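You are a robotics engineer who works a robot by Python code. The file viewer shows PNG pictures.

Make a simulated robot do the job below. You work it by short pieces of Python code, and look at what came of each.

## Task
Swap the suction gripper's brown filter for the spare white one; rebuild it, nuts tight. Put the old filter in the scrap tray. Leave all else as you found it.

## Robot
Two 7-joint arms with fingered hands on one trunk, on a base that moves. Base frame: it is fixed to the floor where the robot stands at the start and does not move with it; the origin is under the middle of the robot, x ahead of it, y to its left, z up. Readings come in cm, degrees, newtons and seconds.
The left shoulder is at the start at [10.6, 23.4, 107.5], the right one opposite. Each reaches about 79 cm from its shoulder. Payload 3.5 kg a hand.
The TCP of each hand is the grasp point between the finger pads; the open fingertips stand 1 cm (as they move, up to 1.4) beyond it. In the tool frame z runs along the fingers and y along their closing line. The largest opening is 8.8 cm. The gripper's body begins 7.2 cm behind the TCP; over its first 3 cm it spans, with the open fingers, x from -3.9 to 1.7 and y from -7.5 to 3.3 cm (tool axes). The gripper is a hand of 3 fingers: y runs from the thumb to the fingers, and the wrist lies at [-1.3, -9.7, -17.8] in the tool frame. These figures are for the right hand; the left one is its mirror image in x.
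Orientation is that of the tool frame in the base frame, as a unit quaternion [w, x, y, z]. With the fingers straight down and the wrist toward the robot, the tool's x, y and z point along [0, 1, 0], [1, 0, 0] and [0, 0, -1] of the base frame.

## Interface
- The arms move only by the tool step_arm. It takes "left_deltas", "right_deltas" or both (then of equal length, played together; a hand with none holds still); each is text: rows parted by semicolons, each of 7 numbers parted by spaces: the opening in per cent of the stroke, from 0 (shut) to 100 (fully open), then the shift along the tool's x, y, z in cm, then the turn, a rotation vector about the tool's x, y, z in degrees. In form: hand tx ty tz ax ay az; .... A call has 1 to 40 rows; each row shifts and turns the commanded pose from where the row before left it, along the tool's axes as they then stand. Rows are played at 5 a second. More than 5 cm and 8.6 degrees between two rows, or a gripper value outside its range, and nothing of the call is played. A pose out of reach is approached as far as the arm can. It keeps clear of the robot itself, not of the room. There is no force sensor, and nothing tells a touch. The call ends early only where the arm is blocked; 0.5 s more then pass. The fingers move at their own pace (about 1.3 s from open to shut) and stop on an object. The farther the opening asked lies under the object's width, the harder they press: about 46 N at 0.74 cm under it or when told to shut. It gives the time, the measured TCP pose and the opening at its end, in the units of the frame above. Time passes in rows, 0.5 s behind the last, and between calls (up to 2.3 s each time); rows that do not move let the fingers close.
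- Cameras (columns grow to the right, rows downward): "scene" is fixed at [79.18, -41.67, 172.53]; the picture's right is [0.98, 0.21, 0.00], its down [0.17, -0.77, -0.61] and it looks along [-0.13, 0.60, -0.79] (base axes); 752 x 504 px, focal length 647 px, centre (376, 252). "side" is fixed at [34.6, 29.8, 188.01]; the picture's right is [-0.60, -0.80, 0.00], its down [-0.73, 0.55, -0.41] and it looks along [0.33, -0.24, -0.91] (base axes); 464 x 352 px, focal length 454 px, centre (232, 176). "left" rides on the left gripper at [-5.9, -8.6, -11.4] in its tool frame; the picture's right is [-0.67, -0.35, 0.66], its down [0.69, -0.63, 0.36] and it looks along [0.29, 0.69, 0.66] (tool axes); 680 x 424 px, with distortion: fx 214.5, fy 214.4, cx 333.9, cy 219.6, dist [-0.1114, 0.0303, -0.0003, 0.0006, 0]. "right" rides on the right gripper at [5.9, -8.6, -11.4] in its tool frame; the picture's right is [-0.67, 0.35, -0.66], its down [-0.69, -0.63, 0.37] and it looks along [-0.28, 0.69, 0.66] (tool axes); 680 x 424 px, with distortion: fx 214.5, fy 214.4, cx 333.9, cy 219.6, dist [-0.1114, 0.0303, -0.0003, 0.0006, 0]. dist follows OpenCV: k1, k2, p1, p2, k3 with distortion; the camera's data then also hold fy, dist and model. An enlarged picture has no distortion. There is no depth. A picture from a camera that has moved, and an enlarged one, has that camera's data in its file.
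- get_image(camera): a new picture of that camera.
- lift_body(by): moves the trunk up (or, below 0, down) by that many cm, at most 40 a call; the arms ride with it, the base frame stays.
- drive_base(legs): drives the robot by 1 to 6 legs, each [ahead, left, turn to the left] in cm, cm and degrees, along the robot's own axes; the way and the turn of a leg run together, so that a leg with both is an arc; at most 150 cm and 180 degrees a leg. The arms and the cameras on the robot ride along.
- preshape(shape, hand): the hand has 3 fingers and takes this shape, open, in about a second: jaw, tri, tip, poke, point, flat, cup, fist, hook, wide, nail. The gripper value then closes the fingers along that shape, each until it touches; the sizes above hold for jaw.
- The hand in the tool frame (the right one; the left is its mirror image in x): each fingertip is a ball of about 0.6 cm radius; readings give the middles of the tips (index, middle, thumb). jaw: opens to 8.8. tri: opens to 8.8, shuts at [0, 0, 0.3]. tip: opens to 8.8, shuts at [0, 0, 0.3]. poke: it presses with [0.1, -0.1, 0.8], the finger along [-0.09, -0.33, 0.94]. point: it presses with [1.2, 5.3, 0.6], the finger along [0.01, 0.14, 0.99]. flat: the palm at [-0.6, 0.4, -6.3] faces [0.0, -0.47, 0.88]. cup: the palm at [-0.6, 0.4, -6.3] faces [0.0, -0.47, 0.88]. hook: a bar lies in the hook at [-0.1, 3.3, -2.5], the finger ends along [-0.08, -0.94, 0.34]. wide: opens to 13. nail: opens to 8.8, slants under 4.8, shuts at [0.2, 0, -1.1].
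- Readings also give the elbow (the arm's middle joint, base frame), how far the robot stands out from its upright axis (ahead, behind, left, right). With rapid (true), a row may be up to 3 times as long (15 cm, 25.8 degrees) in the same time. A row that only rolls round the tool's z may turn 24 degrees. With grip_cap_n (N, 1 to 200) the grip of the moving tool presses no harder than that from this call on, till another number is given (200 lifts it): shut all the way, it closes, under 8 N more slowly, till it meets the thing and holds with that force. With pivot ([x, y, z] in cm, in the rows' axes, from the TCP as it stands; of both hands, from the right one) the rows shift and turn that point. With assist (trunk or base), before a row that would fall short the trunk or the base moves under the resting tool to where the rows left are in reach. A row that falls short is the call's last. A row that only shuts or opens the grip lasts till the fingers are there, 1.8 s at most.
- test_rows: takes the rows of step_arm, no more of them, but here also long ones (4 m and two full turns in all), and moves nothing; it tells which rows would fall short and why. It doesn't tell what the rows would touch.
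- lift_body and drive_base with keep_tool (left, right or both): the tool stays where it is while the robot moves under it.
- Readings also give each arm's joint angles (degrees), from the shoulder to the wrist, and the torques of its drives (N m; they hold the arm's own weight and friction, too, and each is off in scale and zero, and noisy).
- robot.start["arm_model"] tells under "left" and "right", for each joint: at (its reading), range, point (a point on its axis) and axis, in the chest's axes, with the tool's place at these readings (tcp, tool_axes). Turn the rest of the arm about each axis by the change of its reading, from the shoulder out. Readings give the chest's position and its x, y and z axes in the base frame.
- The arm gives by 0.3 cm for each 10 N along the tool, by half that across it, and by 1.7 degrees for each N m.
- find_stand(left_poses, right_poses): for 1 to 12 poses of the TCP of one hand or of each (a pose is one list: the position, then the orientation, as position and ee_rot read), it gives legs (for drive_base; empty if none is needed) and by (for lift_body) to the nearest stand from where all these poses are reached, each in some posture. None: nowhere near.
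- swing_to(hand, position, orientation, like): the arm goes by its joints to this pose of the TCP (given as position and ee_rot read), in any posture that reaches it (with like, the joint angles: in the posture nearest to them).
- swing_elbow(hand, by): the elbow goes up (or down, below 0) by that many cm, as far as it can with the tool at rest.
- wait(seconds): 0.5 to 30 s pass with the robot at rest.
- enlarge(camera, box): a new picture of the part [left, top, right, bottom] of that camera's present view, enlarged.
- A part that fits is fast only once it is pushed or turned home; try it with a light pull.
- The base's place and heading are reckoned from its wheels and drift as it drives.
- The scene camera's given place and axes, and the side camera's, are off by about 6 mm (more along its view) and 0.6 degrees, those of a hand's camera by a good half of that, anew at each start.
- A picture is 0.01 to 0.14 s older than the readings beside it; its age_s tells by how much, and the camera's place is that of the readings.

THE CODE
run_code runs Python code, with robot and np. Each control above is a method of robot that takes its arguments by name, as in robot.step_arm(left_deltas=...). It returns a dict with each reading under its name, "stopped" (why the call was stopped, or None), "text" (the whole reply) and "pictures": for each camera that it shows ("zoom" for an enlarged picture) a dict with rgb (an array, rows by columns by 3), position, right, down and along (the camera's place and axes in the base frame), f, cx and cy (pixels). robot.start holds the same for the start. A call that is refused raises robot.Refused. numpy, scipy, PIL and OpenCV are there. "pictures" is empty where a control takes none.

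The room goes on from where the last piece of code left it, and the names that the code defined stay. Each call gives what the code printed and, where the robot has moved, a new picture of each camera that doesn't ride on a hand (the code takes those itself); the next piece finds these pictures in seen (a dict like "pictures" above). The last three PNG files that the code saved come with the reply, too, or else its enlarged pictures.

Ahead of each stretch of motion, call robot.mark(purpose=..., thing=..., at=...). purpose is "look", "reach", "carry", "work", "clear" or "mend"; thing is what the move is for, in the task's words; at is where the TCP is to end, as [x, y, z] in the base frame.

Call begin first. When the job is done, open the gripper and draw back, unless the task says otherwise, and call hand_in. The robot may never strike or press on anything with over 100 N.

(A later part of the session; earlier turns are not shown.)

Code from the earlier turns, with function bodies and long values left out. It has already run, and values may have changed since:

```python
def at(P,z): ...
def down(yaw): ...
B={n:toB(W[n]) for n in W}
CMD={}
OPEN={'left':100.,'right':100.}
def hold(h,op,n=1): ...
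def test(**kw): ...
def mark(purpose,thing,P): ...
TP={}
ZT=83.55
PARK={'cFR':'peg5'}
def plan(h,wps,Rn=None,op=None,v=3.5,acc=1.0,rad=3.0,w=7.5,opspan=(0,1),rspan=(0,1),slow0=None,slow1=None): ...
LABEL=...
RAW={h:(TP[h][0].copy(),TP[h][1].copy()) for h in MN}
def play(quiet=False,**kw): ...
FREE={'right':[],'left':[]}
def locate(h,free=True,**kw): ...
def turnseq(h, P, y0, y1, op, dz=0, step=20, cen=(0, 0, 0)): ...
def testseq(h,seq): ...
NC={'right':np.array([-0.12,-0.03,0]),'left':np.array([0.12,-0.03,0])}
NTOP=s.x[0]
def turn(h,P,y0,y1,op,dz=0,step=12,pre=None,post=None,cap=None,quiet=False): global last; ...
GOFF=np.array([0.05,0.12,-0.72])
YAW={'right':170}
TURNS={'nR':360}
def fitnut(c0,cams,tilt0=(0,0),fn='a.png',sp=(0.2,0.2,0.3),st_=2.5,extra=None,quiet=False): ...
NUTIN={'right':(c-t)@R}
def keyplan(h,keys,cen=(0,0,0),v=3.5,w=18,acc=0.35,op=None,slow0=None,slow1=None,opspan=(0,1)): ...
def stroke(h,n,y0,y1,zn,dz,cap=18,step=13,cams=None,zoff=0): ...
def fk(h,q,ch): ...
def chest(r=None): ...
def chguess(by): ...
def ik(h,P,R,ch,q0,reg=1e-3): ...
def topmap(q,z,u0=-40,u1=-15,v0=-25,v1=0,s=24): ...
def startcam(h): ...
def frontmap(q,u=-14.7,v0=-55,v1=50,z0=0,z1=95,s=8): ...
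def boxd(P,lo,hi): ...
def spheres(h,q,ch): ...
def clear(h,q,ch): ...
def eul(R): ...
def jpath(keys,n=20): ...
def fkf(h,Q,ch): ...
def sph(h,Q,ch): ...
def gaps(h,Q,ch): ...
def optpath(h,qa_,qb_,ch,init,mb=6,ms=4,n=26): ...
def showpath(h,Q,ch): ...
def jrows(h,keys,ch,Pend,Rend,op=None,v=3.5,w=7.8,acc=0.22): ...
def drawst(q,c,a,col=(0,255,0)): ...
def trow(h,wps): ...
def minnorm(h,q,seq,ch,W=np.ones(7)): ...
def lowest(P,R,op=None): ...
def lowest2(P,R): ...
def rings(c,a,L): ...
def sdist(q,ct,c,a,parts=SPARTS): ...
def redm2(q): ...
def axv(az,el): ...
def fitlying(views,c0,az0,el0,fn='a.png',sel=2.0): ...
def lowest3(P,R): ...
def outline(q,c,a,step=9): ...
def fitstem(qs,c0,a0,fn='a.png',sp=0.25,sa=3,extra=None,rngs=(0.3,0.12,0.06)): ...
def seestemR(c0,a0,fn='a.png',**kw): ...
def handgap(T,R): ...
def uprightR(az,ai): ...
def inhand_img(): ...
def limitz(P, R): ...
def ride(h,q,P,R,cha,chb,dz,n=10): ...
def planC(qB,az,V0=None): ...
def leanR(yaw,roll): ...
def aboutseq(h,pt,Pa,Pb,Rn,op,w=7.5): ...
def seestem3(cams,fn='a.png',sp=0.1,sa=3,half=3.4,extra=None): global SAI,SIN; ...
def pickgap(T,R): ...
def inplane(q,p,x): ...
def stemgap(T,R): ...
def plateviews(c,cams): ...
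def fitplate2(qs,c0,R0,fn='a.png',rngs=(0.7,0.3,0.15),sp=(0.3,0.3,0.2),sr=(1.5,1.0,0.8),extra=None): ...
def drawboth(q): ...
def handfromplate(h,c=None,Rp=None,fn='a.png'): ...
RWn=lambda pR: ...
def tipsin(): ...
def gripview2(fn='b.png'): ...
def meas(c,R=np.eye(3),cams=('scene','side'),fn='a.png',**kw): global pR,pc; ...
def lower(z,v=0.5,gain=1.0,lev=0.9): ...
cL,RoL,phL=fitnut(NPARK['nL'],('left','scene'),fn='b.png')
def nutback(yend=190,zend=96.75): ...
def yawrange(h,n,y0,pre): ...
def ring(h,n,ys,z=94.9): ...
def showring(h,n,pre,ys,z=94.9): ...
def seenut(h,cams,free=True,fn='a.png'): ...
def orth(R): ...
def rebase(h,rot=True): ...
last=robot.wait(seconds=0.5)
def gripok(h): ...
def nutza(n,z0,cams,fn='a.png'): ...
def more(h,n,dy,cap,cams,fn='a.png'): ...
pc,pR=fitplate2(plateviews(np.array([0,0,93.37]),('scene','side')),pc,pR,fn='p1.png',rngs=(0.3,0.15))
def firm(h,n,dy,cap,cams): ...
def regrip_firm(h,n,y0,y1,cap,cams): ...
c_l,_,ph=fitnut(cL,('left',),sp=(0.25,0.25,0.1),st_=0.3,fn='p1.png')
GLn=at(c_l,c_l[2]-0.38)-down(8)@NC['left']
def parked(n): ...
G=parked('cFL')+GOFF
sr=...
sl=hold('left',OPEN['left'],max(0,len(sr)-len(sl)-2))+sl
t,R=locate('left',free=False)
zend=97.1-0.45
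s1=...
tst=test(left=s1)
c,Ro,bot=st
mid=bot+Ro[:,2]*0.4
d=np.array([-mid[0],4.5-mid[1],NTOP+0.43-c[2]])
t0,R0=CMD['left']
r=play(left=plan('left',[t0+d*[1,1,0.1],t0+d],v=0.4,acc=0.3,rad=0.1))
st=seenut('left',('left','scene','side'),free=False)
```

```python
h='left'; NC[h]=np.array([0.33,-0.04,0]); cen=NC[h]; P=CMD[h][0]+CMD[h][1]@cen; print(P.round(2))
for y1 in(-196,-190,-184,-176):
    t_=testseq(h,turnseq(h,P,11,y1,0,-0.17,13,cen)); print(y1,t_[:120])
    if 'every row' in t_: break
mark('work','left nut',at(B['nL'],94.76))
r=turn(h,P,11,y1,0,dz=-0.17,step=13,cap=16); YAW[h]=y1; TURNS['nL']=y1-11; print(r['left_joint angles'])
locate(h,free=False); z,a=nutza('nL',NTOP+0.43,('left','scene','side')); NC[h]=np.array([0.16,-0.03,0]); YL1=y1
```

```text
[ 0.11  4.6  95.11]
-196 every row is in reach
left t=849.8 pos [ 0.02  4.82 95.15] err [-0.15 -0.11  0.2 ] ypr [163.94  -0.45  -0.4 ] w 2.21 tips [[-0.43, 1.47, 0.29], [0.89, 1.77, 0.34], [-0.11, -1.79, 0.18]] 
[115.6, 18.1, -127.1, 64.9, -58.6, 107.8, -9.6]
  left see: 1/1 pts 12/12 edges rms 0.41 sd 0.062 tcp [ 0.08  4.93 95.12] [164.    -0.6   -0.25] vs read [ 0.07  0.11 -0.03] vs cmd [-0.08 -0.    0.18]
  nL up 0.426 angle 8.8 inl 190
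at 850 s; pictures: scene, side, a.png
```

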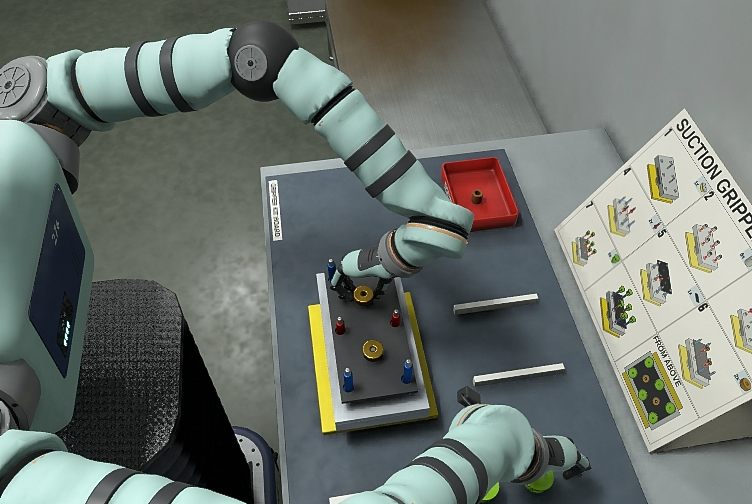

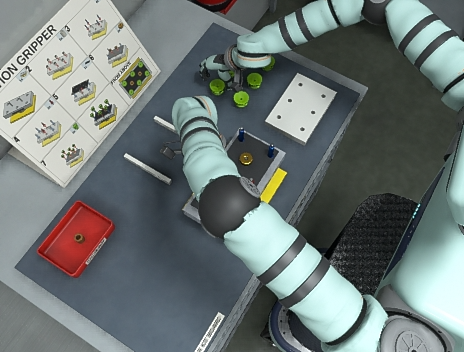

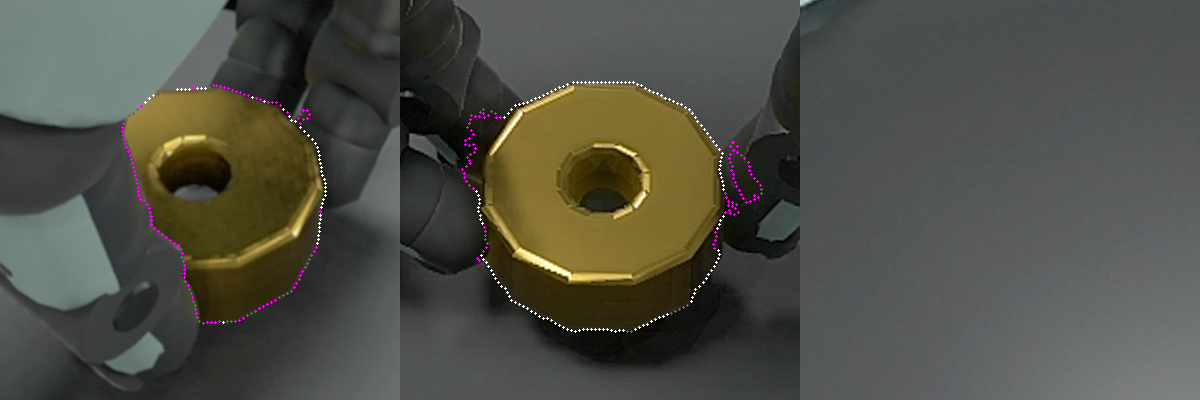

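```python
z,a=nutza('nL',z,('scene',))
for i in range(5):
    z1=stroke('left','nL',11,-196,z,-0.1 if i<4 else -0.07,cap=16,zoff=-0.06 if i<4 else -0.03,cams=('scene',)); dz_=z1-z; z=z1; print(round(dz_,3),(TP['left'][0]+TP['left'][1]@NC['left']).round(2))
    if not(-0.12<dz_<-0.03) or not gripok('left'): break
```

```text
nL up 0.399 angle 9.3 inl 154
left t=858.5 pos [ 0.09  4.75 95.14] err [0.07 0.09 0.14] ypr [164.18  -0.26   0.07] w 2.12 tips [[-0.6, 1.48, 0.3], [0.89, 1.77, 0.34], [0.03, -1.77, 0.18]] 
   -414 [115.1, 18.4, -126.5, 65.2, -58.6, 106.9, -8.6]
  left see: 1/1 pts 12/12 edges rms 0.37 sd 0.062 tcp [ 0.04  4.84 95.17] [164.26  -0.36   0.16] vs read [-0.04  0.09  0.03] vs cmd [0.03 0.18 0.17]
  nL up 0.324 angle 11.0 inl 149
-0.075 [ 0.03  4.68 95.17]
left t=867.5 pos [ 0.06  4.82 95.04] err [0.04 0.15 0.11] ypr [164.1   -0.26   0.07] w 2.18 tips [[-0.44, 1.62, 0.35], [0.89, 1.77, 0.34], [0.03, -1.77, 0.18]] 
   -621 [114.8, 18.4, -125.8, 65.0, -59.6, 107.5, -8.6]
  left see: 1/1 pts 12/12 edges rms 0.36 sd 0.061 tcp [ 0.08  4.84 95.07] [164.04  -0.31   0.16] vs read [0.02 0.02 0.04] vs cmd [0.06 0.17 0.15]
  nL up 0.248 angle 12.1 inl 149
-0.076 [ 0.07  4.67 95.07]
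left t=876.5 pos [ 0.18  4.86 94.92] err [0.17 0.2  0.07] ypr [164.02  -0.35  -0.  ] w 2.02 tips [[-0.59, 1.4, 0.29], [0.89, 1.77, 0.34], [-0.04, -1.79, 0.25]] 
   -828 [115.1, 18.3, -126.2, 65.0, -59.2, 107.4, -8.8]
  left see: 1/1 pts 12/12 edges rms 0.39 sd 0.061 tcp [ 0.11  4.88 94.95] [164.03  -0.38   0.07] vs read [-0.08  0.02  0.04] vs cmd [0.09 0.22 0.11]
  nL up 0.180 angle 17.6 inl 148
-0.068 [ 0.09  4.72 94.95]
left t=885.5 pos [ 0.33  4.88 94.74] err [ 0.31  0.22 -0.04] ypr [163.77  -0.34   0.16] w 2.21 tips [[-0.48, 1.51, 0.26], [0.81, 1.77, 0.28], [0.03, -1.72, 0.22]] 
   -1035 [114.1, 18.6, -124.8, 64.8, -61.1, 107.6, -8.1]
  left see: 1/1 pts 12/12 edges rms 0.52 sd 0.062 tcp [ 0.2   4.98 94.81] [163.92  -0.46   0.24] vs read [-0.13  0.1   0.07] vs cmd [0.19 0.32 0.03]
  nL up 0.105 angle 19.3 inl 156
-0.075 [ 0.19  4.82 94.81]
left t=894.2 pos [ 0.24  4.76 94.85] err [0.22 0.09 0.08] ypr [164.1   -0.36  -0.33] w 2.23 tips [[-0.46, 1.75, 0.28], [0.97, 1.65, 0.29], [0.02, -1.78, 0.21]] 
   -1242 [114.9, 17.5, -127.2, 64.3, -58.2, 107.3, -9.3]
  left see: 1/1 pts 12/12 edges rms 0.44 sd 0.061 tcp [ 0.13  4.75 94.83] [164.11  -0.43  -0.23] vs read [-0.11 -0.01 -0.01] vs cmd [0.12 0.08 0.07]
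  nL up 0.029 angle 1.1 inl 147
-0.075 [ 0.12  4.58 94.83]
at 894 s; pictures: scene, side, a.png
```

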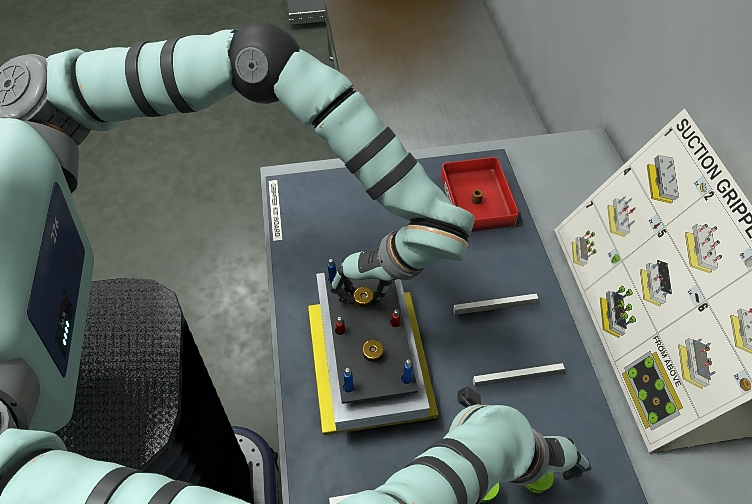

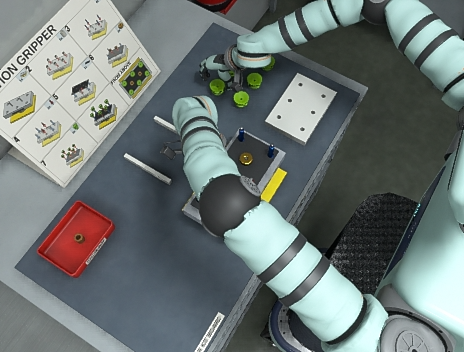

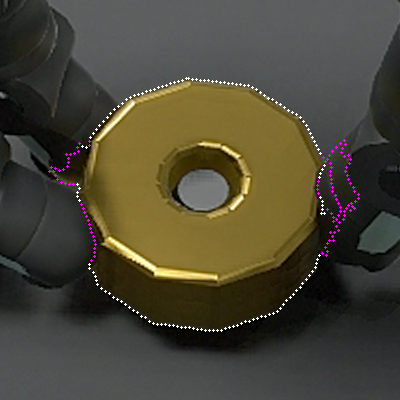

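```python
print(nutza('nR',NTOP,('scene',),fn='b.png'))
z1=stroke('left','nL',11,-140,z,-0.04,cap=26,step=11,zoff=0.0,cams=('scene',)); print(z1-z,last['left_joint torques'],(TP['left'][0]+TP['left'][1]@NC['left']).round(2)); z=z1
```

```text
nR up -0.066 angle 22.7 inl 140
(np.float64(95.01105795969994), 22.7)
left t=902.2 pos [-0.04  4.76 94.77] err [0.09 0.15 0.02] ypr [-139.99   -0.14   -0.02] w 1.95 tips [[-0.37, 1.59, 0.3], [0.97, 1.65, 0.29], [0.05, -1.75, 0.21]] 
   -1393 [115.6, 33.3, -127.8, 80.3, -27.3, 72.4, 41.3]
  left see: 1/2 pts 24/24 edges rms 0.63 sd 0.036 tcp [-0.21  4.92 94.83] [-140.     -0.1    -0.12] vs read [-0.17  0.16  0.06] vs cmd [-0.08  0.32  0.08]
  nL up -0.035 angle 3.0 inl 95
-0.06366458287466514 [14.96, 2.73, 5.22, -3.85, 0.91, -0.18, -0.02] [-0.08  4.82 94.83]
at 902 s; pictures: scene, side, b.png, a.png
```

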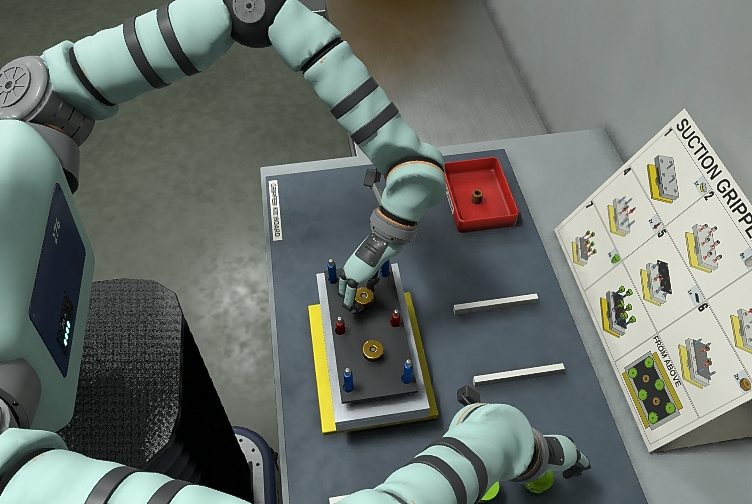

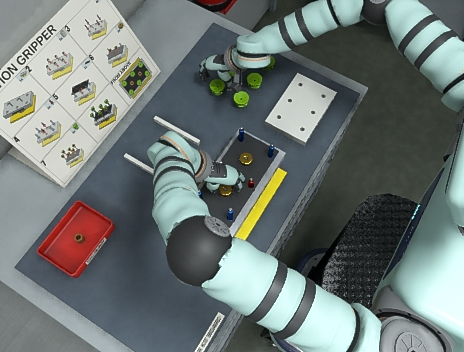

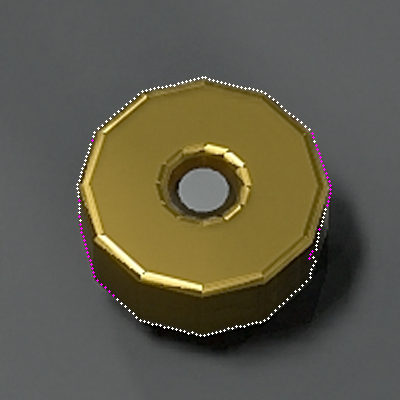

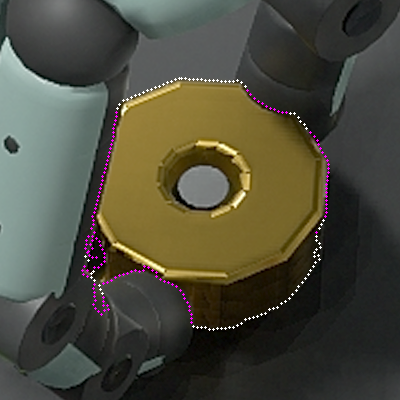

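```python
z,a=more('left','nL',-28,32,('scene',)); z,a=more('left','nL',-27,32,('scene',))
```

```text
left t=903.7 pos [-0.11  4.98 94.83] err [-0.04  0.33  0.08] ypr [-168.4     0.02    0.15] w 1.95 tips [[-0.26, 1.63, 0.25], [1.04, 1.86, 0.29], [0.32, -1.72, 0.15]] 
   torques [15.81, 2.53, 5.94, -4.75, 1.43, -0.3, -0.18]
  left see: 2/2 pts 8/9 edges rms 0.28 sd 0.045 tcp [-0.07  4.94 94.75] [-168.34   -0.      0.12] vs read [ 0.04 -0.04 -0.08] vs cmd [-0.01  0.29 -0.  ]
  nL up -0.041 angle 27.7 inl 125
left t=905.2 pos [ 0.13  4.52 94.79] err [ 0.11 -0.14  0.04] ypr [164.99  -0.17   0.32] w 1.79 tips [[-0.82, 1.65, 0.28], [1.02, 1.72, 0.31], [-0.05, -1.7, 0.24]] 
   torques [14.39, 3.33, 3.38, -3.28, 0.79, 0.49, 0.03]
  left see: 1/1 pts 12/12 edges rms 0.43 sd 0.061 tcp [ 0.16  4.69 94.86] [164.95  -0.28   0.41] vs read [0.03 0.16 0.08] vs cmd [0.15 0.02 0.11]
  nL up -0.046 angle 4.1 inl 136
at 905 s; pictures: scene, side, a.png
```

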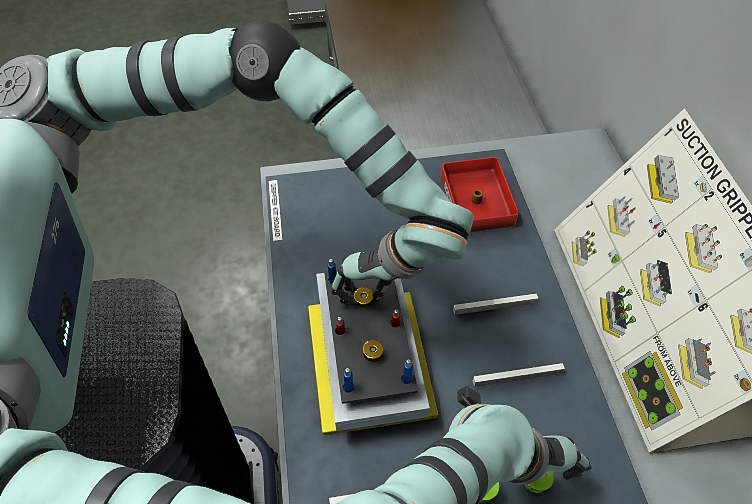

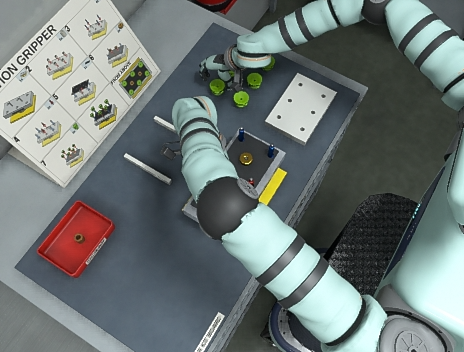

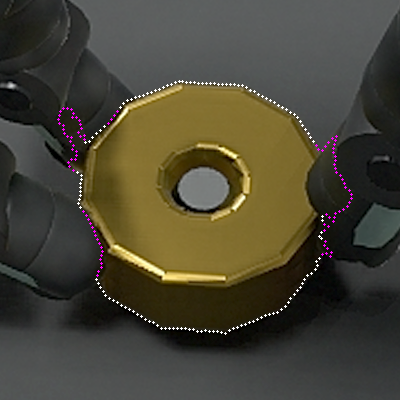

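```python
z,a=regrip_firm('left','nL',-150,-195,36,('scene',))
```

```text
left t=910.9 pos [ 0.08  4.43 94.79] err [ 0.07 -0.23  0.05] ypr [165.15  -0.34   0.16] w 1.79 tips [[-0.51, 1.71, 0.3], [1.03, 1.48, 0.34], [-0.05, -1.7, 0.24]] 
   torques [15.44, 5.1, 2.01, -3.74, -0.43, 0.29, 0.11]
  left see: 1/1 pts 12/12 edges rms 0.47 sd 0.060 tcp [ 0.05  4.54 94.85] [165.19  -0.46   0.26] vs read [-0.03  0.11  0.07] vs cmd [ 0.04 -0.12  0.11]
  nL up -0.057 angle 25.5 inl 133
at 911 s; pictures: scene, side, a.png
```

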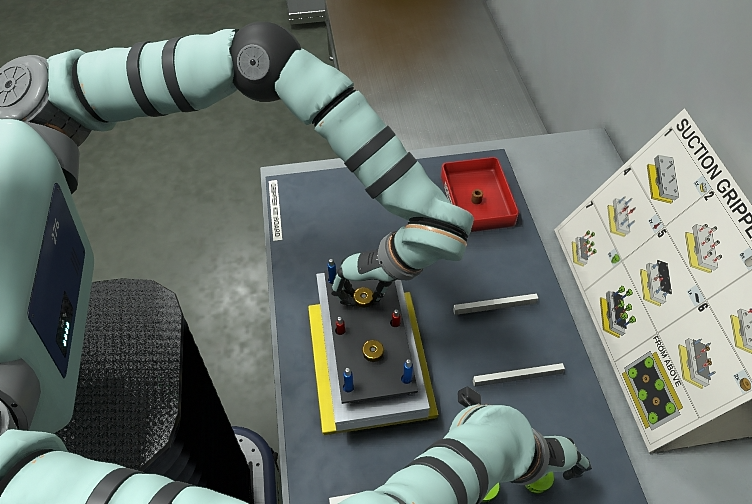

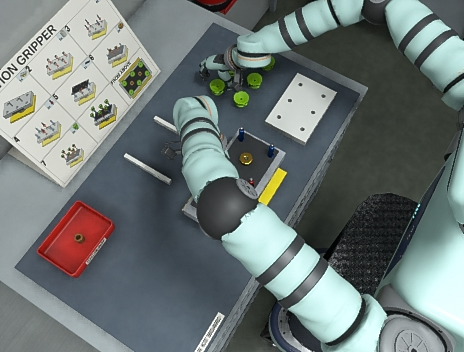

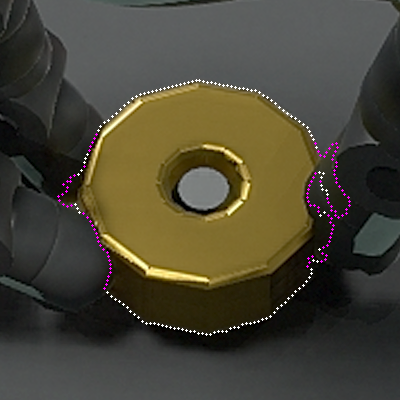

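```python
z,a=regrip_firm('left','nL',-143,-195,36,('scene',))
```

```text
left t=917.0 pos [ 0.13  4.96 94.81] err [0.12 0.3  0.07] ypr [164.99  -0.2   -0.17] w 1.69 tips [[-0.44, 1.27, 0.34], [1.03, 1.53, 0.32], [-0.4, -1.62, 0.2]] 
   torques [16.2, 3.56, 4.98, -3.82, 0.59, -0.34, -0.21]
  left see: 0/0 pts 12/12 edges rms 0.19 sd 0.095 tcp [ 0.15  4.98 94.89] [165.04  -0.13  -0.14] vs read [0.02 0.02 0.09] vs cmd [0.14 0.32 0.15]
  nL up -0.063 angle 0.2 inl 132
at 917 s; pictures: scene, side, a.png
```

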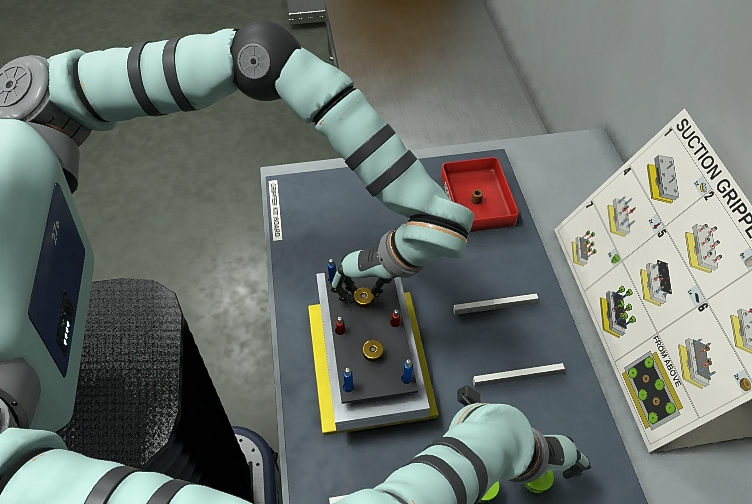

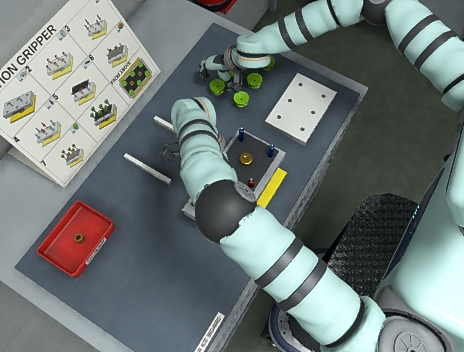

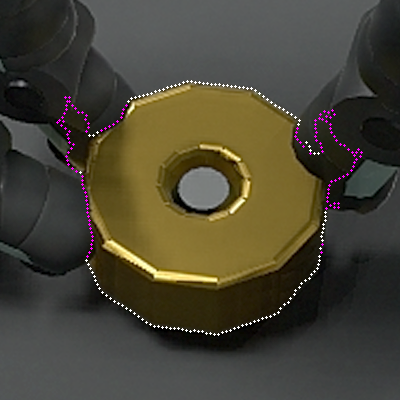

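```python
z,a=regrip_firm('left','nL',-152,-195,36,('scene',))
```

```text
left t=923.2 pos [ 0.01  4.94 94.79] err [-0.    0.28  0.05] ypr [165.48  -0.36  -0.16] w 1.69 tips [[-0.56, 1.35, 0.16], [1.0, 1.6, 0.43], [-0.56, -1.5, 0.12]] 
   torques [16.07, 2.78, 4.97, -3.61, 0.77, -0.25, -0.16]
  left see: 0/0 pts 12/12 edges rms 0.21 sd 0.072 tcp [ 0.11  5.04 94.82] [165.39  -0.3   -0.08] vs read [0.1  0.1  0.04] vs cmd [0.1  0.38 0.08]
  nL up -0.064 angle 28.9 inl 134
at 923 s; pictures: scene, side, a.png
```

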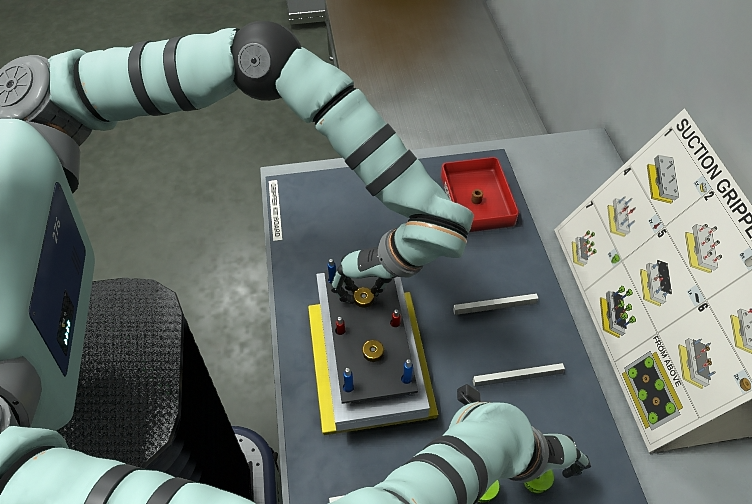

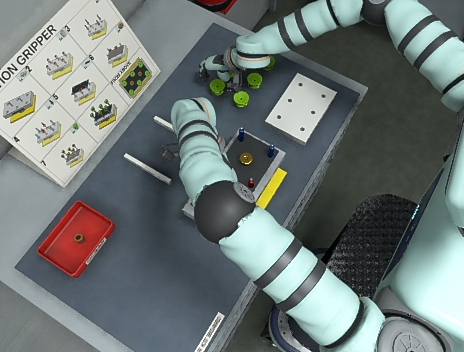

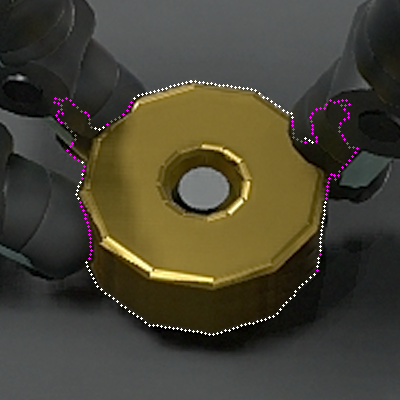

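```python
h='left'; rebase(h); P=at(B['nL'],94.76); cen=NC[h]; d=CMD[h][0]+CMD[h][1]@cen-P
r=play(left=hold(h,44)); assert last['left_fingertips'][2][1]>-3.1
print(nutza('nL',NTOP,('scene',),fn='p1.png'))
r=turn(h,P,YAW[h],8,44,step=21); YAW[h]=8; print(r['left_joint angles'])
t,R=locate(h); print('axis',(t+R@cen).round(2))
for n,fn in(('nL','a.png'),('nR','b.png')):
    for cams in(('scene',),('side',),('scene','side')): print(cams,end=''); nutza(n,NTOP,cams,fn=fn)
nutza('nL',NTOP,('left','scene'),fn='c.png')
```

```text
left t=925.4 pos [ 0.15  4.76 94.66] err [ 0.14  0.1  -0.08] ypr [165.07  -0.43  -0.08] w 3.92 tips [[-0.56, 2.5, 0.33], [0.95, 2.56, 0.33], [0.01, -2.51, 0.3]] 
  nL up -0.065 angle 29.4 inl 140
(np.float64(95.0129027079131), 29.4)
left t=928.4 pos [ 0.01  4.28 94.89] err [-0.04 -0.07  0.13] ypr [ 7.9   0.2  -0.29] w 3.9 tips [[-0.56, 2.5, 0.33], [0.95, 2.56, 0.33], [0.01, -2.51, 0.3]] 
[128.8, 30.1, -126.7, 118.9, 78.1, -62.7, 151.6]
  left see: 0/2 pts 27/27 edges rms 0.37 sd 0.034 tcp [ 0.06  4.31 94.89] [ 7.81  0.14 -0.18] vs read [0.05 0.03 0.01] vs cmd [ 0.01 -0.03  0.13]
axis [ 0.01  4.47 94.89]
('scene',)  nL up -0.047 angle 28.9 inl 146
('side',)  nL up 0.000 angle 0.0 inl 0
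('scene', 'side')  nL up -0.046 angle 29.5 inl 146
('scene',)  nR up -0.071 angle 22.2 inl 136
('side',)  nR up 0.065 angle 22.8 inl 122
('scene', 'side')  nR up -0.016 angle 23.8 inl 218
  nL up -0.039 angle 29.2 inl 279
at 928 s; pictures: scene, side, a.png, b.png, c.png
```

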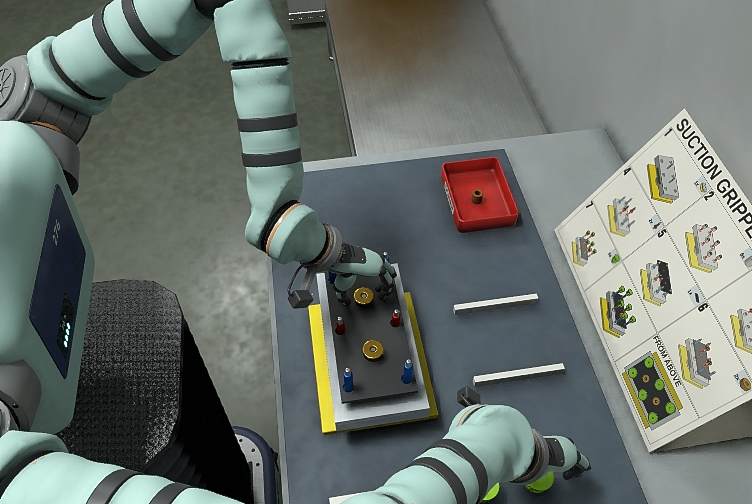

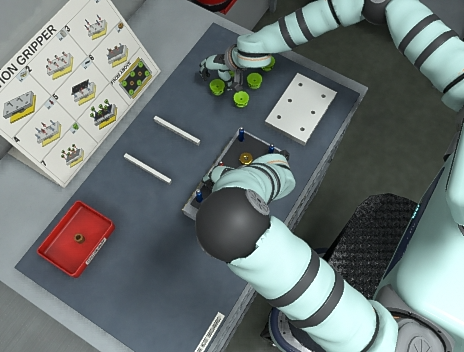

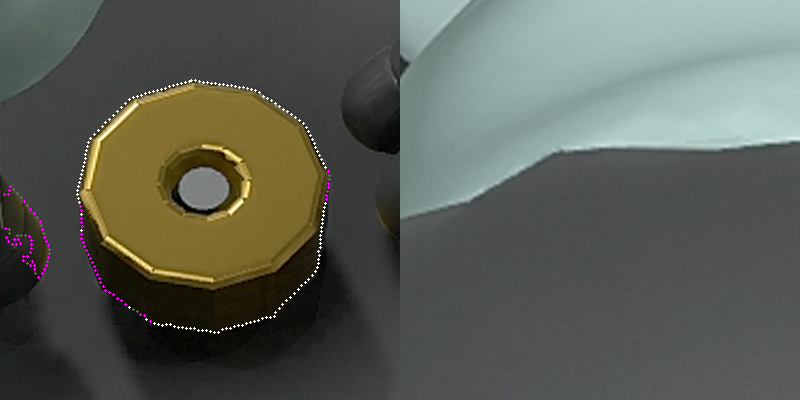

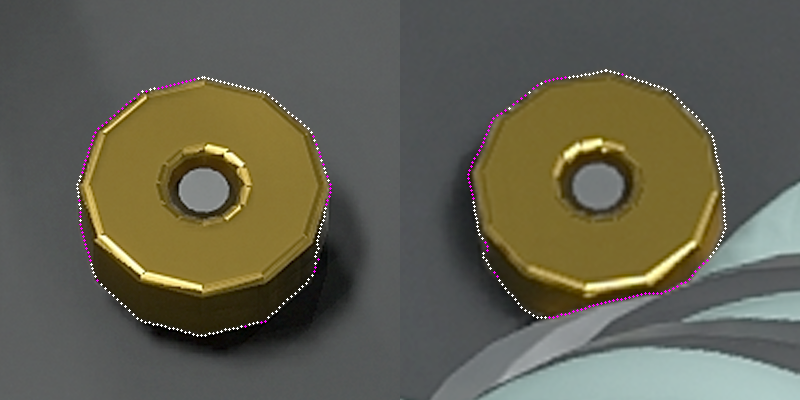

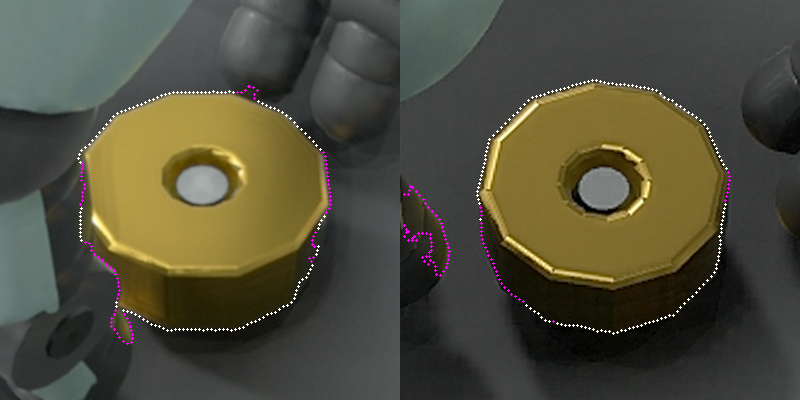

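```python
h='left'; rebase(h); cen=np.array([0.05,-0.03,0]); P=at(B['nL'],94.72); y0=8; k=8
seq=[(44,P-down(y0)@cen,down(y0))]+[(0,P-down(y0)@cen,down(y0))]*4
for i in range(k):
    f=(i+1)/k; R=down(y0-44*f); seq.append((0,P-R@(cen+[0.4*f,0,0]),R))
r=play(left=seq,grip_cap_n=42); YAW[h]=y0-44; print(r['left_joint torques'])
locate(h,free=False); print(nutza('nL',NTOP,('scene',),fn='b.png')); print(nutza('nL',NTOP,('left','scene')))
```

```text
left t=931.9 pos [-0.17  3.43 94.93] err [ 0.07 -0.68  0.21] ypr [-36.38  -0.01  -0.39] w 1.19 tips [[-0.52, 0.68, 0.06], [0.36, 1.21, 0.16], [-0.93, 0.49, -0.41]] 
[8.81, 5.46, -4.21, -0.25, 1.14, -1.39, -0.41]
  left see: 5/7 pts 15/17 edges rms 0.40 sd 0.021 tcp [-0.16  3.41 94.92] [-36.36   0.03  -0.31] vs read [ 0.   -0.03 -0.01] vs cmd [ 0.08 -0.71  0.2 ]
  nL up -0.043 angle 25.1 inl 44
(np.float64(95.0344956277783), 25.1)
  nL up -0.001 angle 23.0 inl 146
(np.float64(95.07604335197178), 23.0)
at 932 s; pictures: scene, side, b.png, a.png
```

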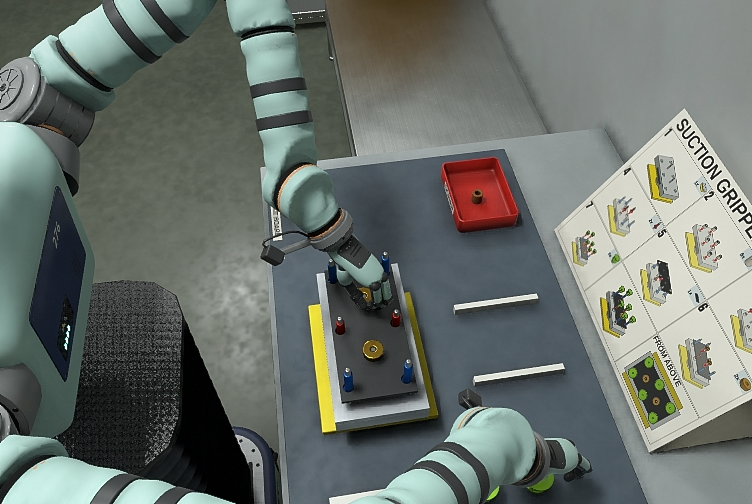

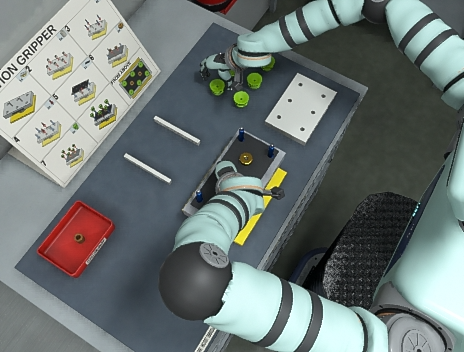

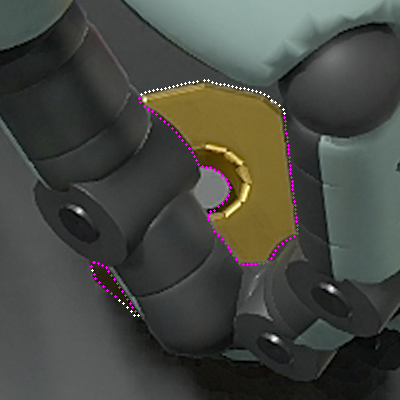

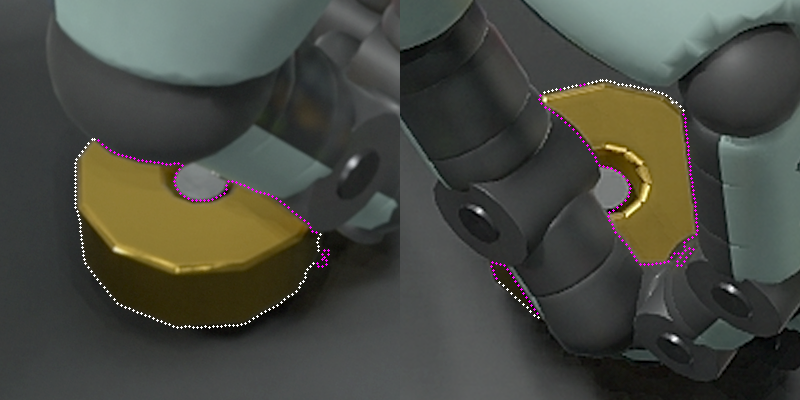

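```python
h='left'; t0,R0=CMD[h]; P=at(B['nL'],94.85); cen=NC[h]
mark('clear','left nut',np.array([-2,32,102.]))
r=play(left=[(0,t0,R0)]*2,grip_cap_n=2,quiet=True)
seq=[(30,t0+[0,0.1,0.05],R0)]+[(44,P-down(y)@cen,down(y)) for y in(-31,-24,-17,-11,-8)]
r=play(left=seq); print(last['left_fingertips'])
if last['left_fingertips'][2][1]<-3.1: last=robot.wait(seconds=0.8); print(last['left_fingertips'])
t,R=locate(h); print(nutza('nL',NTOP,('scene',),fn='b.png')); zL,aL=nutza('nL',NTOP,('left','scene'))
locate('right'); rebase('right'); rebase('left'); t0=CMD['left'][0].copy()
sl=plan('left',[at(t0,101.3),[-1.5,22,102],[-2,32,102]],down(0),op=60,v=3.3,acc=0.6,rad=[2,5],slow0=(1.5,1.0),rspan=(0.15,0.8),opspan=(0.4,0.9))
cen=NC['right']; Pn=at(B['nL'],94.74); tr=CMD['right'][0].copy()
sr=plan('right',[at(tr,97),[8,-8,102],at(Pn,101.5)-down(10)@cen,at(Pn,96.6)-down(10)@cen],down(10),op=44,v=3.2,acc=0.6,rad=[4,5,2],rspan=(0.2,0.8),opspan=(0.2,0.7))
print(len(sl),len(sr),test(left=sl),testseq('right',sr+[(44,Pn-down(y)@cen,down(y)) for y in(10,0,-15,-30,-45)]))
for i in range(0,max(len(sl),len(sr)+4),2): print(i,sl[min(i,len(sl)-1)][1].round(0),sr[min(max(i-4,0),len(sr)-1)][1].round(0))
```

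```text
left t=934.6 pos [ 0.13  4.45 94.83] err [ 0.12  0.12 -0.02] ypr [-8.1   0.04  0.18] w 4.02 tips [[-0.48, 2.49, 0.34], [0.88, 2.58, 0.33], [0.03, -2.57, 0.2]] 
[[-0.48, 2.49, 0.34], [0.88, 2.58, 0.33], [0.03, -2.57, 0.2]]
  left see: 2/4 pts 12/13 edges rms 0.48 sd 0.017 tcp [ 0.07  4.43 94.81] [-8.27 -0.03  0.22] vs read [-0.07 -0.03 -0.01] vs cmd [ 0.06  0.09 -0.04]
  nL up -0.047 angle 24.1 inl 138
(np.float64(95.03072076752177), 24.1)
  nL up 0.029 angle 23.8 inl 227
  right see: 2/4 pts 7/7 edges rms 0.12 sd 0.013 tcp [ 19.63 -22.4   88.19] [0.23 0.28 0.  ] vs read [-0.01 -0.03  0.  ] vs cmd [ 0.09 -0.05 -0.04]
16 19 ok right hand would fall short: row 14, 15, 16, 17, 18, 19, 20, 21, 22, 23, 24 (row 14: the arm would meet the other arm; short by 2.5 cm and 0.0 degrees; the last pose is in reach with the trunk moved by 10.0 cm; with assist the robot looks for a place from which the rows are in reach)
0 [ 0.  4. 95.] [ 20. -22.  89.]
2 [ 0.  4. 97.] [ 20. -22.  89.]
4 [ -0.   5. 101.] [ 20. -22.  89.]
6 [ -1.  11. 102.] [ 20. -22.  92.]
8 [ -1.  17. 102.] [ 19. -21.  97.]
10 [ -2.  24. 102.] [ 15. -17.  99.]
12 [ -2.  29. 102.] [ 11. -12. 101.]
14 [ -2.  32. 102.] [  8.  -7. 102.]
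16 [ -2.  32. 102.] [  4.  -2. 102.]
18 [ -2.  32. 102.] [  1.   3. 102.]
20 [ -2.  32. 102.] [ 0.  5. 98.]
22 [ -2.  32. 102.] [ 0.  5. 97.]
at 935 s; pictures: scene, side, b.png, a.png
```

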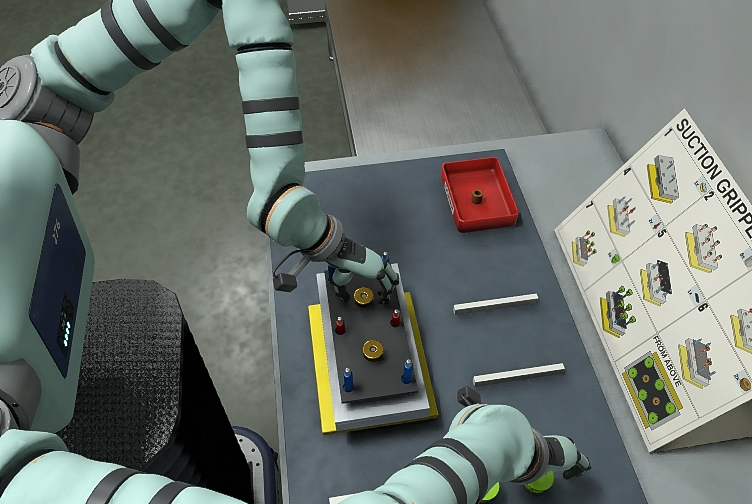

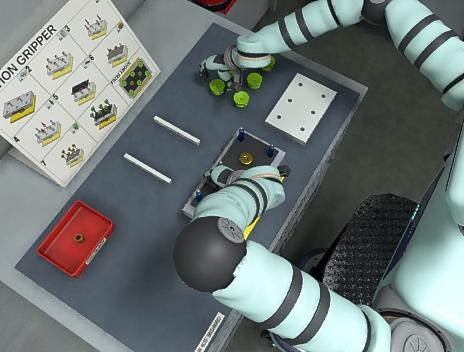

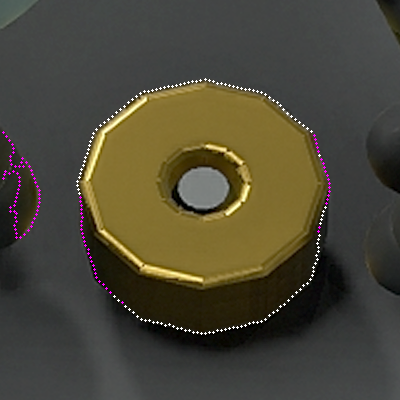

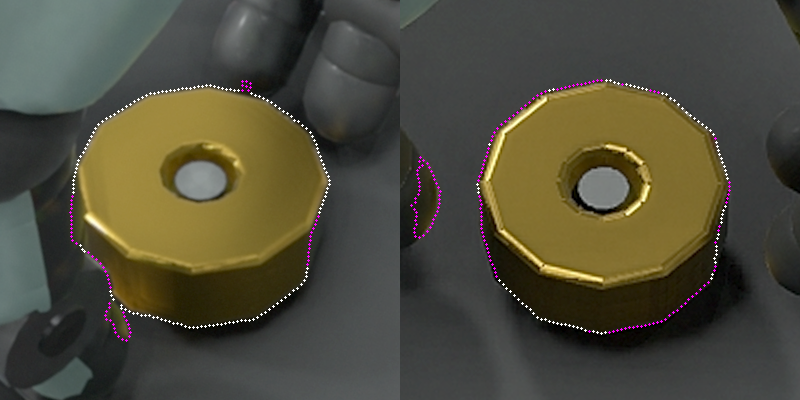

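```python
sr2=hold('right',OPEN['right'],4)+sr
n=max(len(sl),len(sr2)); tst=test(left=sl+[sl[-1]]*(n-len(sl)),right=sr2); print(tst); assert tst=='ok'
mark('reach','left nut',Pn)
r=play(left=sl,right=sr2); print(r['right_joint angles'],r['left_joint angles'])
t,R=locate('right'); print('axis',(t+R@NC['right']).round(2))
print(nutza('nL',NTOP,('right','scene','side')))
print(testseq('right',[(44,Pn-down(y)@NC['right'],down(y)) for y in(10,0,-15,-30,-45)]))
```

```text
ok
left t=940.3 pos [ -2.1   31.9  102.08] err [-0.1  -0.1   0.08] ypr [ 0.02 -0.03 -0.31] w 5.14 tips [[-0.52, 3.16, 0.35], [0.89, 3.2, 0.34], [0.04, -3.34, 0.15]] 
right t=940.3 pos [ 0.13  4.67 96.37] err [ 0.12  0.04 -0.23] ypr [10.01 -0.27 -0.16] w 3.84 tips [[0.55, 2.55, 0.3], [-1.0, 2.52, 0.35], [0.04, -2.55, 0.19]] 
[116.3, 27.5, -106.0, 108.4, -139.2, 71.4, -90.8] [122.8, 102.5, -125.4, 133.6, 75.7, -56.3, 82.0]
  right see: 2/3 pts 19/19 edges rms 0.46 sd 0.034 tcp [ 0.03  4.71 96.36] [ 9.94 -0.27  0.05] vs read [-0.1   0.04 -0.01] vs cmd [ 0.02  0.07 -0.24]
axis [ 0.02  4.57 96.36]
  nL up -0.021 angle 23.2 inl 256
(np.float64(95.05670272659293), 23.2)
every row is in reach
at 940 s; pictures: scene, side, a.png
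```

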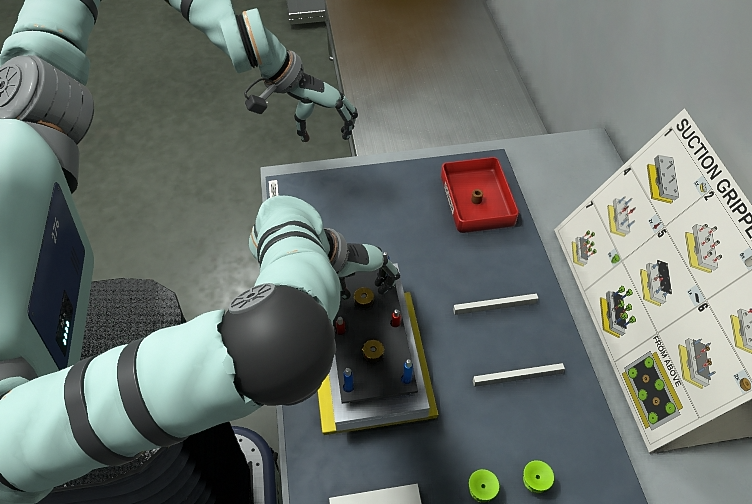

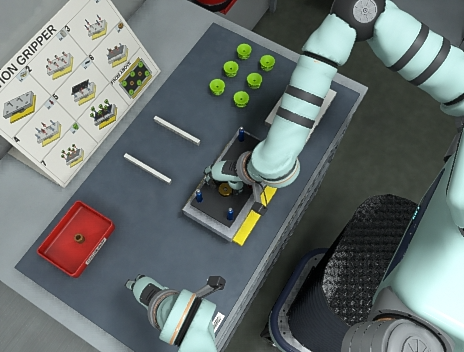

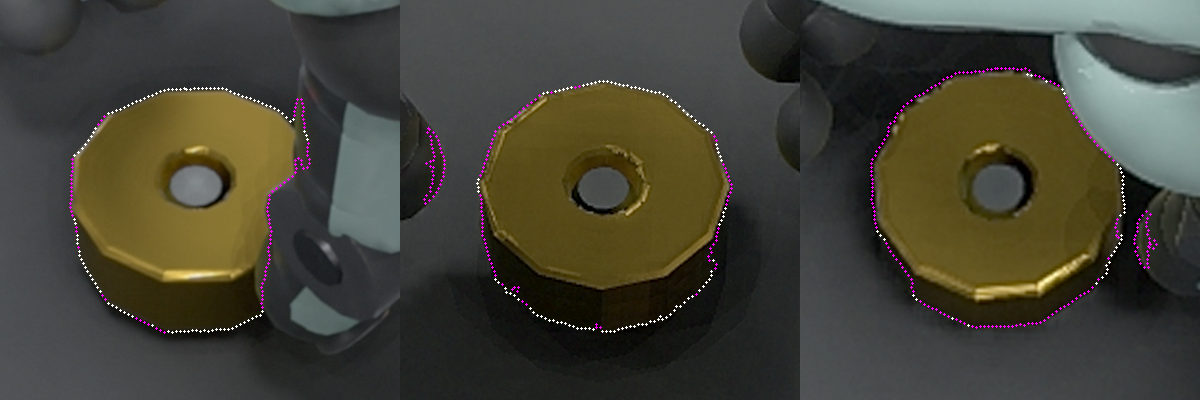

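```python
h='right'; CMD[h]=(TP[h][0].copy(),CMD[h][1]); FREE[h]=[(RAW[h],TP[h])]; cen=NC[h]; P=at(B['nL'],94.72); G=P-down(10)@cen
mark('work','left nut',P)
pre=plan(h,[G],down(10),v=0.7,acc=0.4)+[(0,G,down(10))]*4
r=turn(h,P,10,-28,0,step=7,pre=pre,cap=36); YAW[h]=-28; print(r['right_joint torques'])
locate(h,free=False); print(nutza('nL',NTOP,('right','scene','side')))
```

```text
right t=945.1 pos [ 0.57  4.85 94.93] err [0.49 0.25 0.21] ypr [-27.66   0.19  -0.13] w 1.52 tips [[0.62, 1.11, 0.12], [-1.11, 1.42, 0.19], [1.3, 1.13, -1.07]] 
[11.28, 0.54, 6.73, 3.22, 1.65, 0.13, -0.16]
  right see: 3/3 pts 37/39 edges rms 0.55 sd 0.035 tcp [ 0.71  4.36 94.95] [-28.03   0.32  -0.33] vs read [ 0.14 -0.49  0.03] vs cmd [ 0.62 -0.24  0.23]
  nL up -0.054 angle 18.2 inl 285
(np.float64(95.02325760370084), 18.2)
at 946 s; pictures: scene, side, a.png
```

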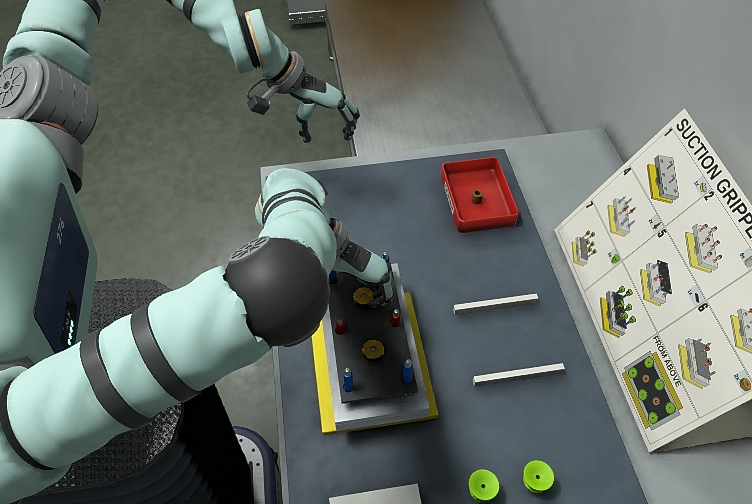

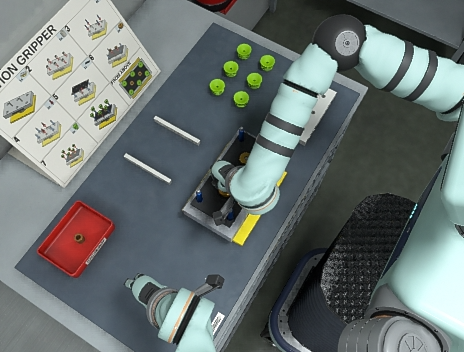

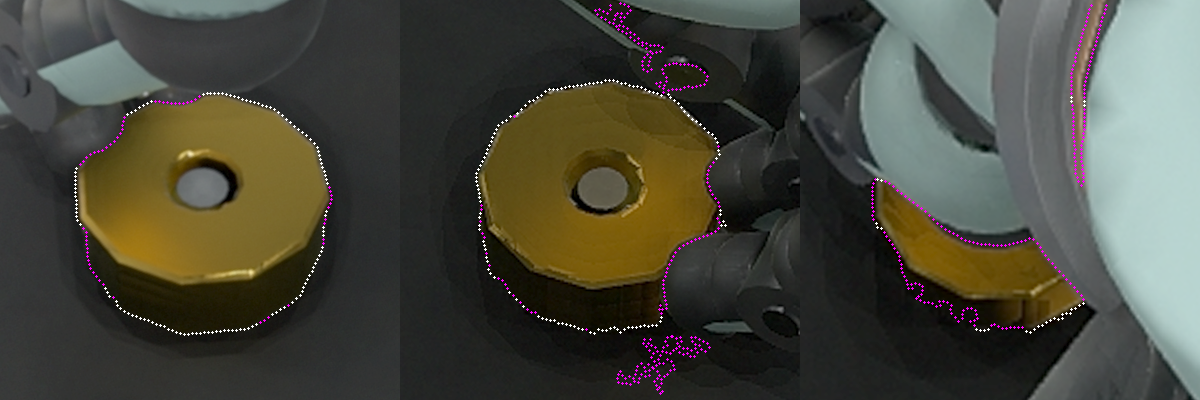

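```python
h='right'; t0,R0=CMD[h]; P=at(B['nL'],94.9); cen=NC[h]
mark('clear','left nut',at(B['nL'],101))
r=play(right=[(0,t0,R0)]*2,grip_cap_n=2,quiet=True)
seq=[(30,t0+[0,0,0.08],R0)]+[(44,P-down(y)@cen,down(y)) for y in(-25,-20,-14,-9,-7)]
r=play(right=seq)
if last['right_fingertips'][2][1]<-3.1: last=robot.wait(seconds=0.8); print(last['right_fingertips'])
t,R=locate(h); print('axis',(t+R@cen).round(2)); zL,aL=nutza('nL',NTOP,('right','scene','side'),fn='b.png')
T=np.array(last['right_fingertips']); assert T[2,1]<-2.2 and T[0,1]>2.1 and abs(T[2,0])<0.4
rebase(h); t0=CMD[h][0].copy(); G=parked('cFL')+GOFF
sr=plan('right',[at(t0,101.3),[10,-10,101],[17.5,-20,97],G+[0,0,5.5],G+[0,0,2.6]],down(0),op=62,v=3.3,acc=0.6,rad=[2,6,4,2],slow0=(1.5,1.0),rspan=(0.12,0.6),opspan=(0.35,0.85))
tst=test(right=sr); print(len(sr),tst); assert tst=='ok'
mark('reach',LABEL['cFL'],G)
r=play(right=sr); t,R=locate('right')
for n,fn in(('nL','p1.png'),('nR','p2.png')):
    for cams in(('scene',),('side',),('scene','side')): print(cams,end=''); nutza(n,NTOP,cams,fn=fn)
pc,pR=fitplate2(plateviews(np.array([0,0,93.37]),('scene','side')),pc,pR,fn='a.png',rngs=(0.3,0.15))
```

```text
right t=949.3 pos [-0.07  4.67 95.16] err [-0.12  0.05  0.26] ypr [-6.63 -0.32 -0.11] w 4.02 tips [[0.5, 2.67, 0.31], [-0.86, 2.54, 0.27], [0.0, -2.75, 0.28]] 
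  right see: 0/0 pts 13/13 edges rms 0.20 sd 0.045 tcp [-0.03  4.66 95.1 ] [-6.89 -0.27 -0.13] vs read [ 0.04 -0.02 -0.05] vs cmd [-0.07  0.03  0.2 ]
axis [-0.07  4.53 95.1 ]
  nL up -0.055 angle 20.1 inl 274
19 ok
right t=953.3 pos [ 19.77 -22.51  88.21] err [ 0.22 -0.17 -0.02] ypr [0.18 0.38 0.11] w 5.63 tips [[0.65, 3.3, 0.27], [-0.89, 3.24, 0.3], [0.01, -3.32, 0.2]] 
  right see: 2/4 pts 7/7 edges rms 0.16 sd 0.014 tcp [ 19.67 -22.51  88.21] [-0.    0.25  0.04] vs read [-0.1   0.01  0.  ] vs cmd [ 0.12 -0.16 -0.02]
('scene',)  nL up -0.070 angle 19.5 inl 151
('side',)  nL up 0.099 angle 19.1 inl 151
('scene', 'side')  nL up -0.031 angle 23.0 inl 226
('scene',)  nR up -0.062 angle 22.8 inl 159
('side',)  nR up 0.056 angle 22.6 inl 164
('scene', 'side')  nR up 0.018 angle 22.7 inl 273
  plate [-0.06  0.11 93.34] rot [-0.11 -0.21 -0.18] sd [0.01 0.01 0.01 0.07 0.19 0.04] [126, 109] 271
at 953 s; pictures: scene, side, p1.png, p2.png, a.png
```

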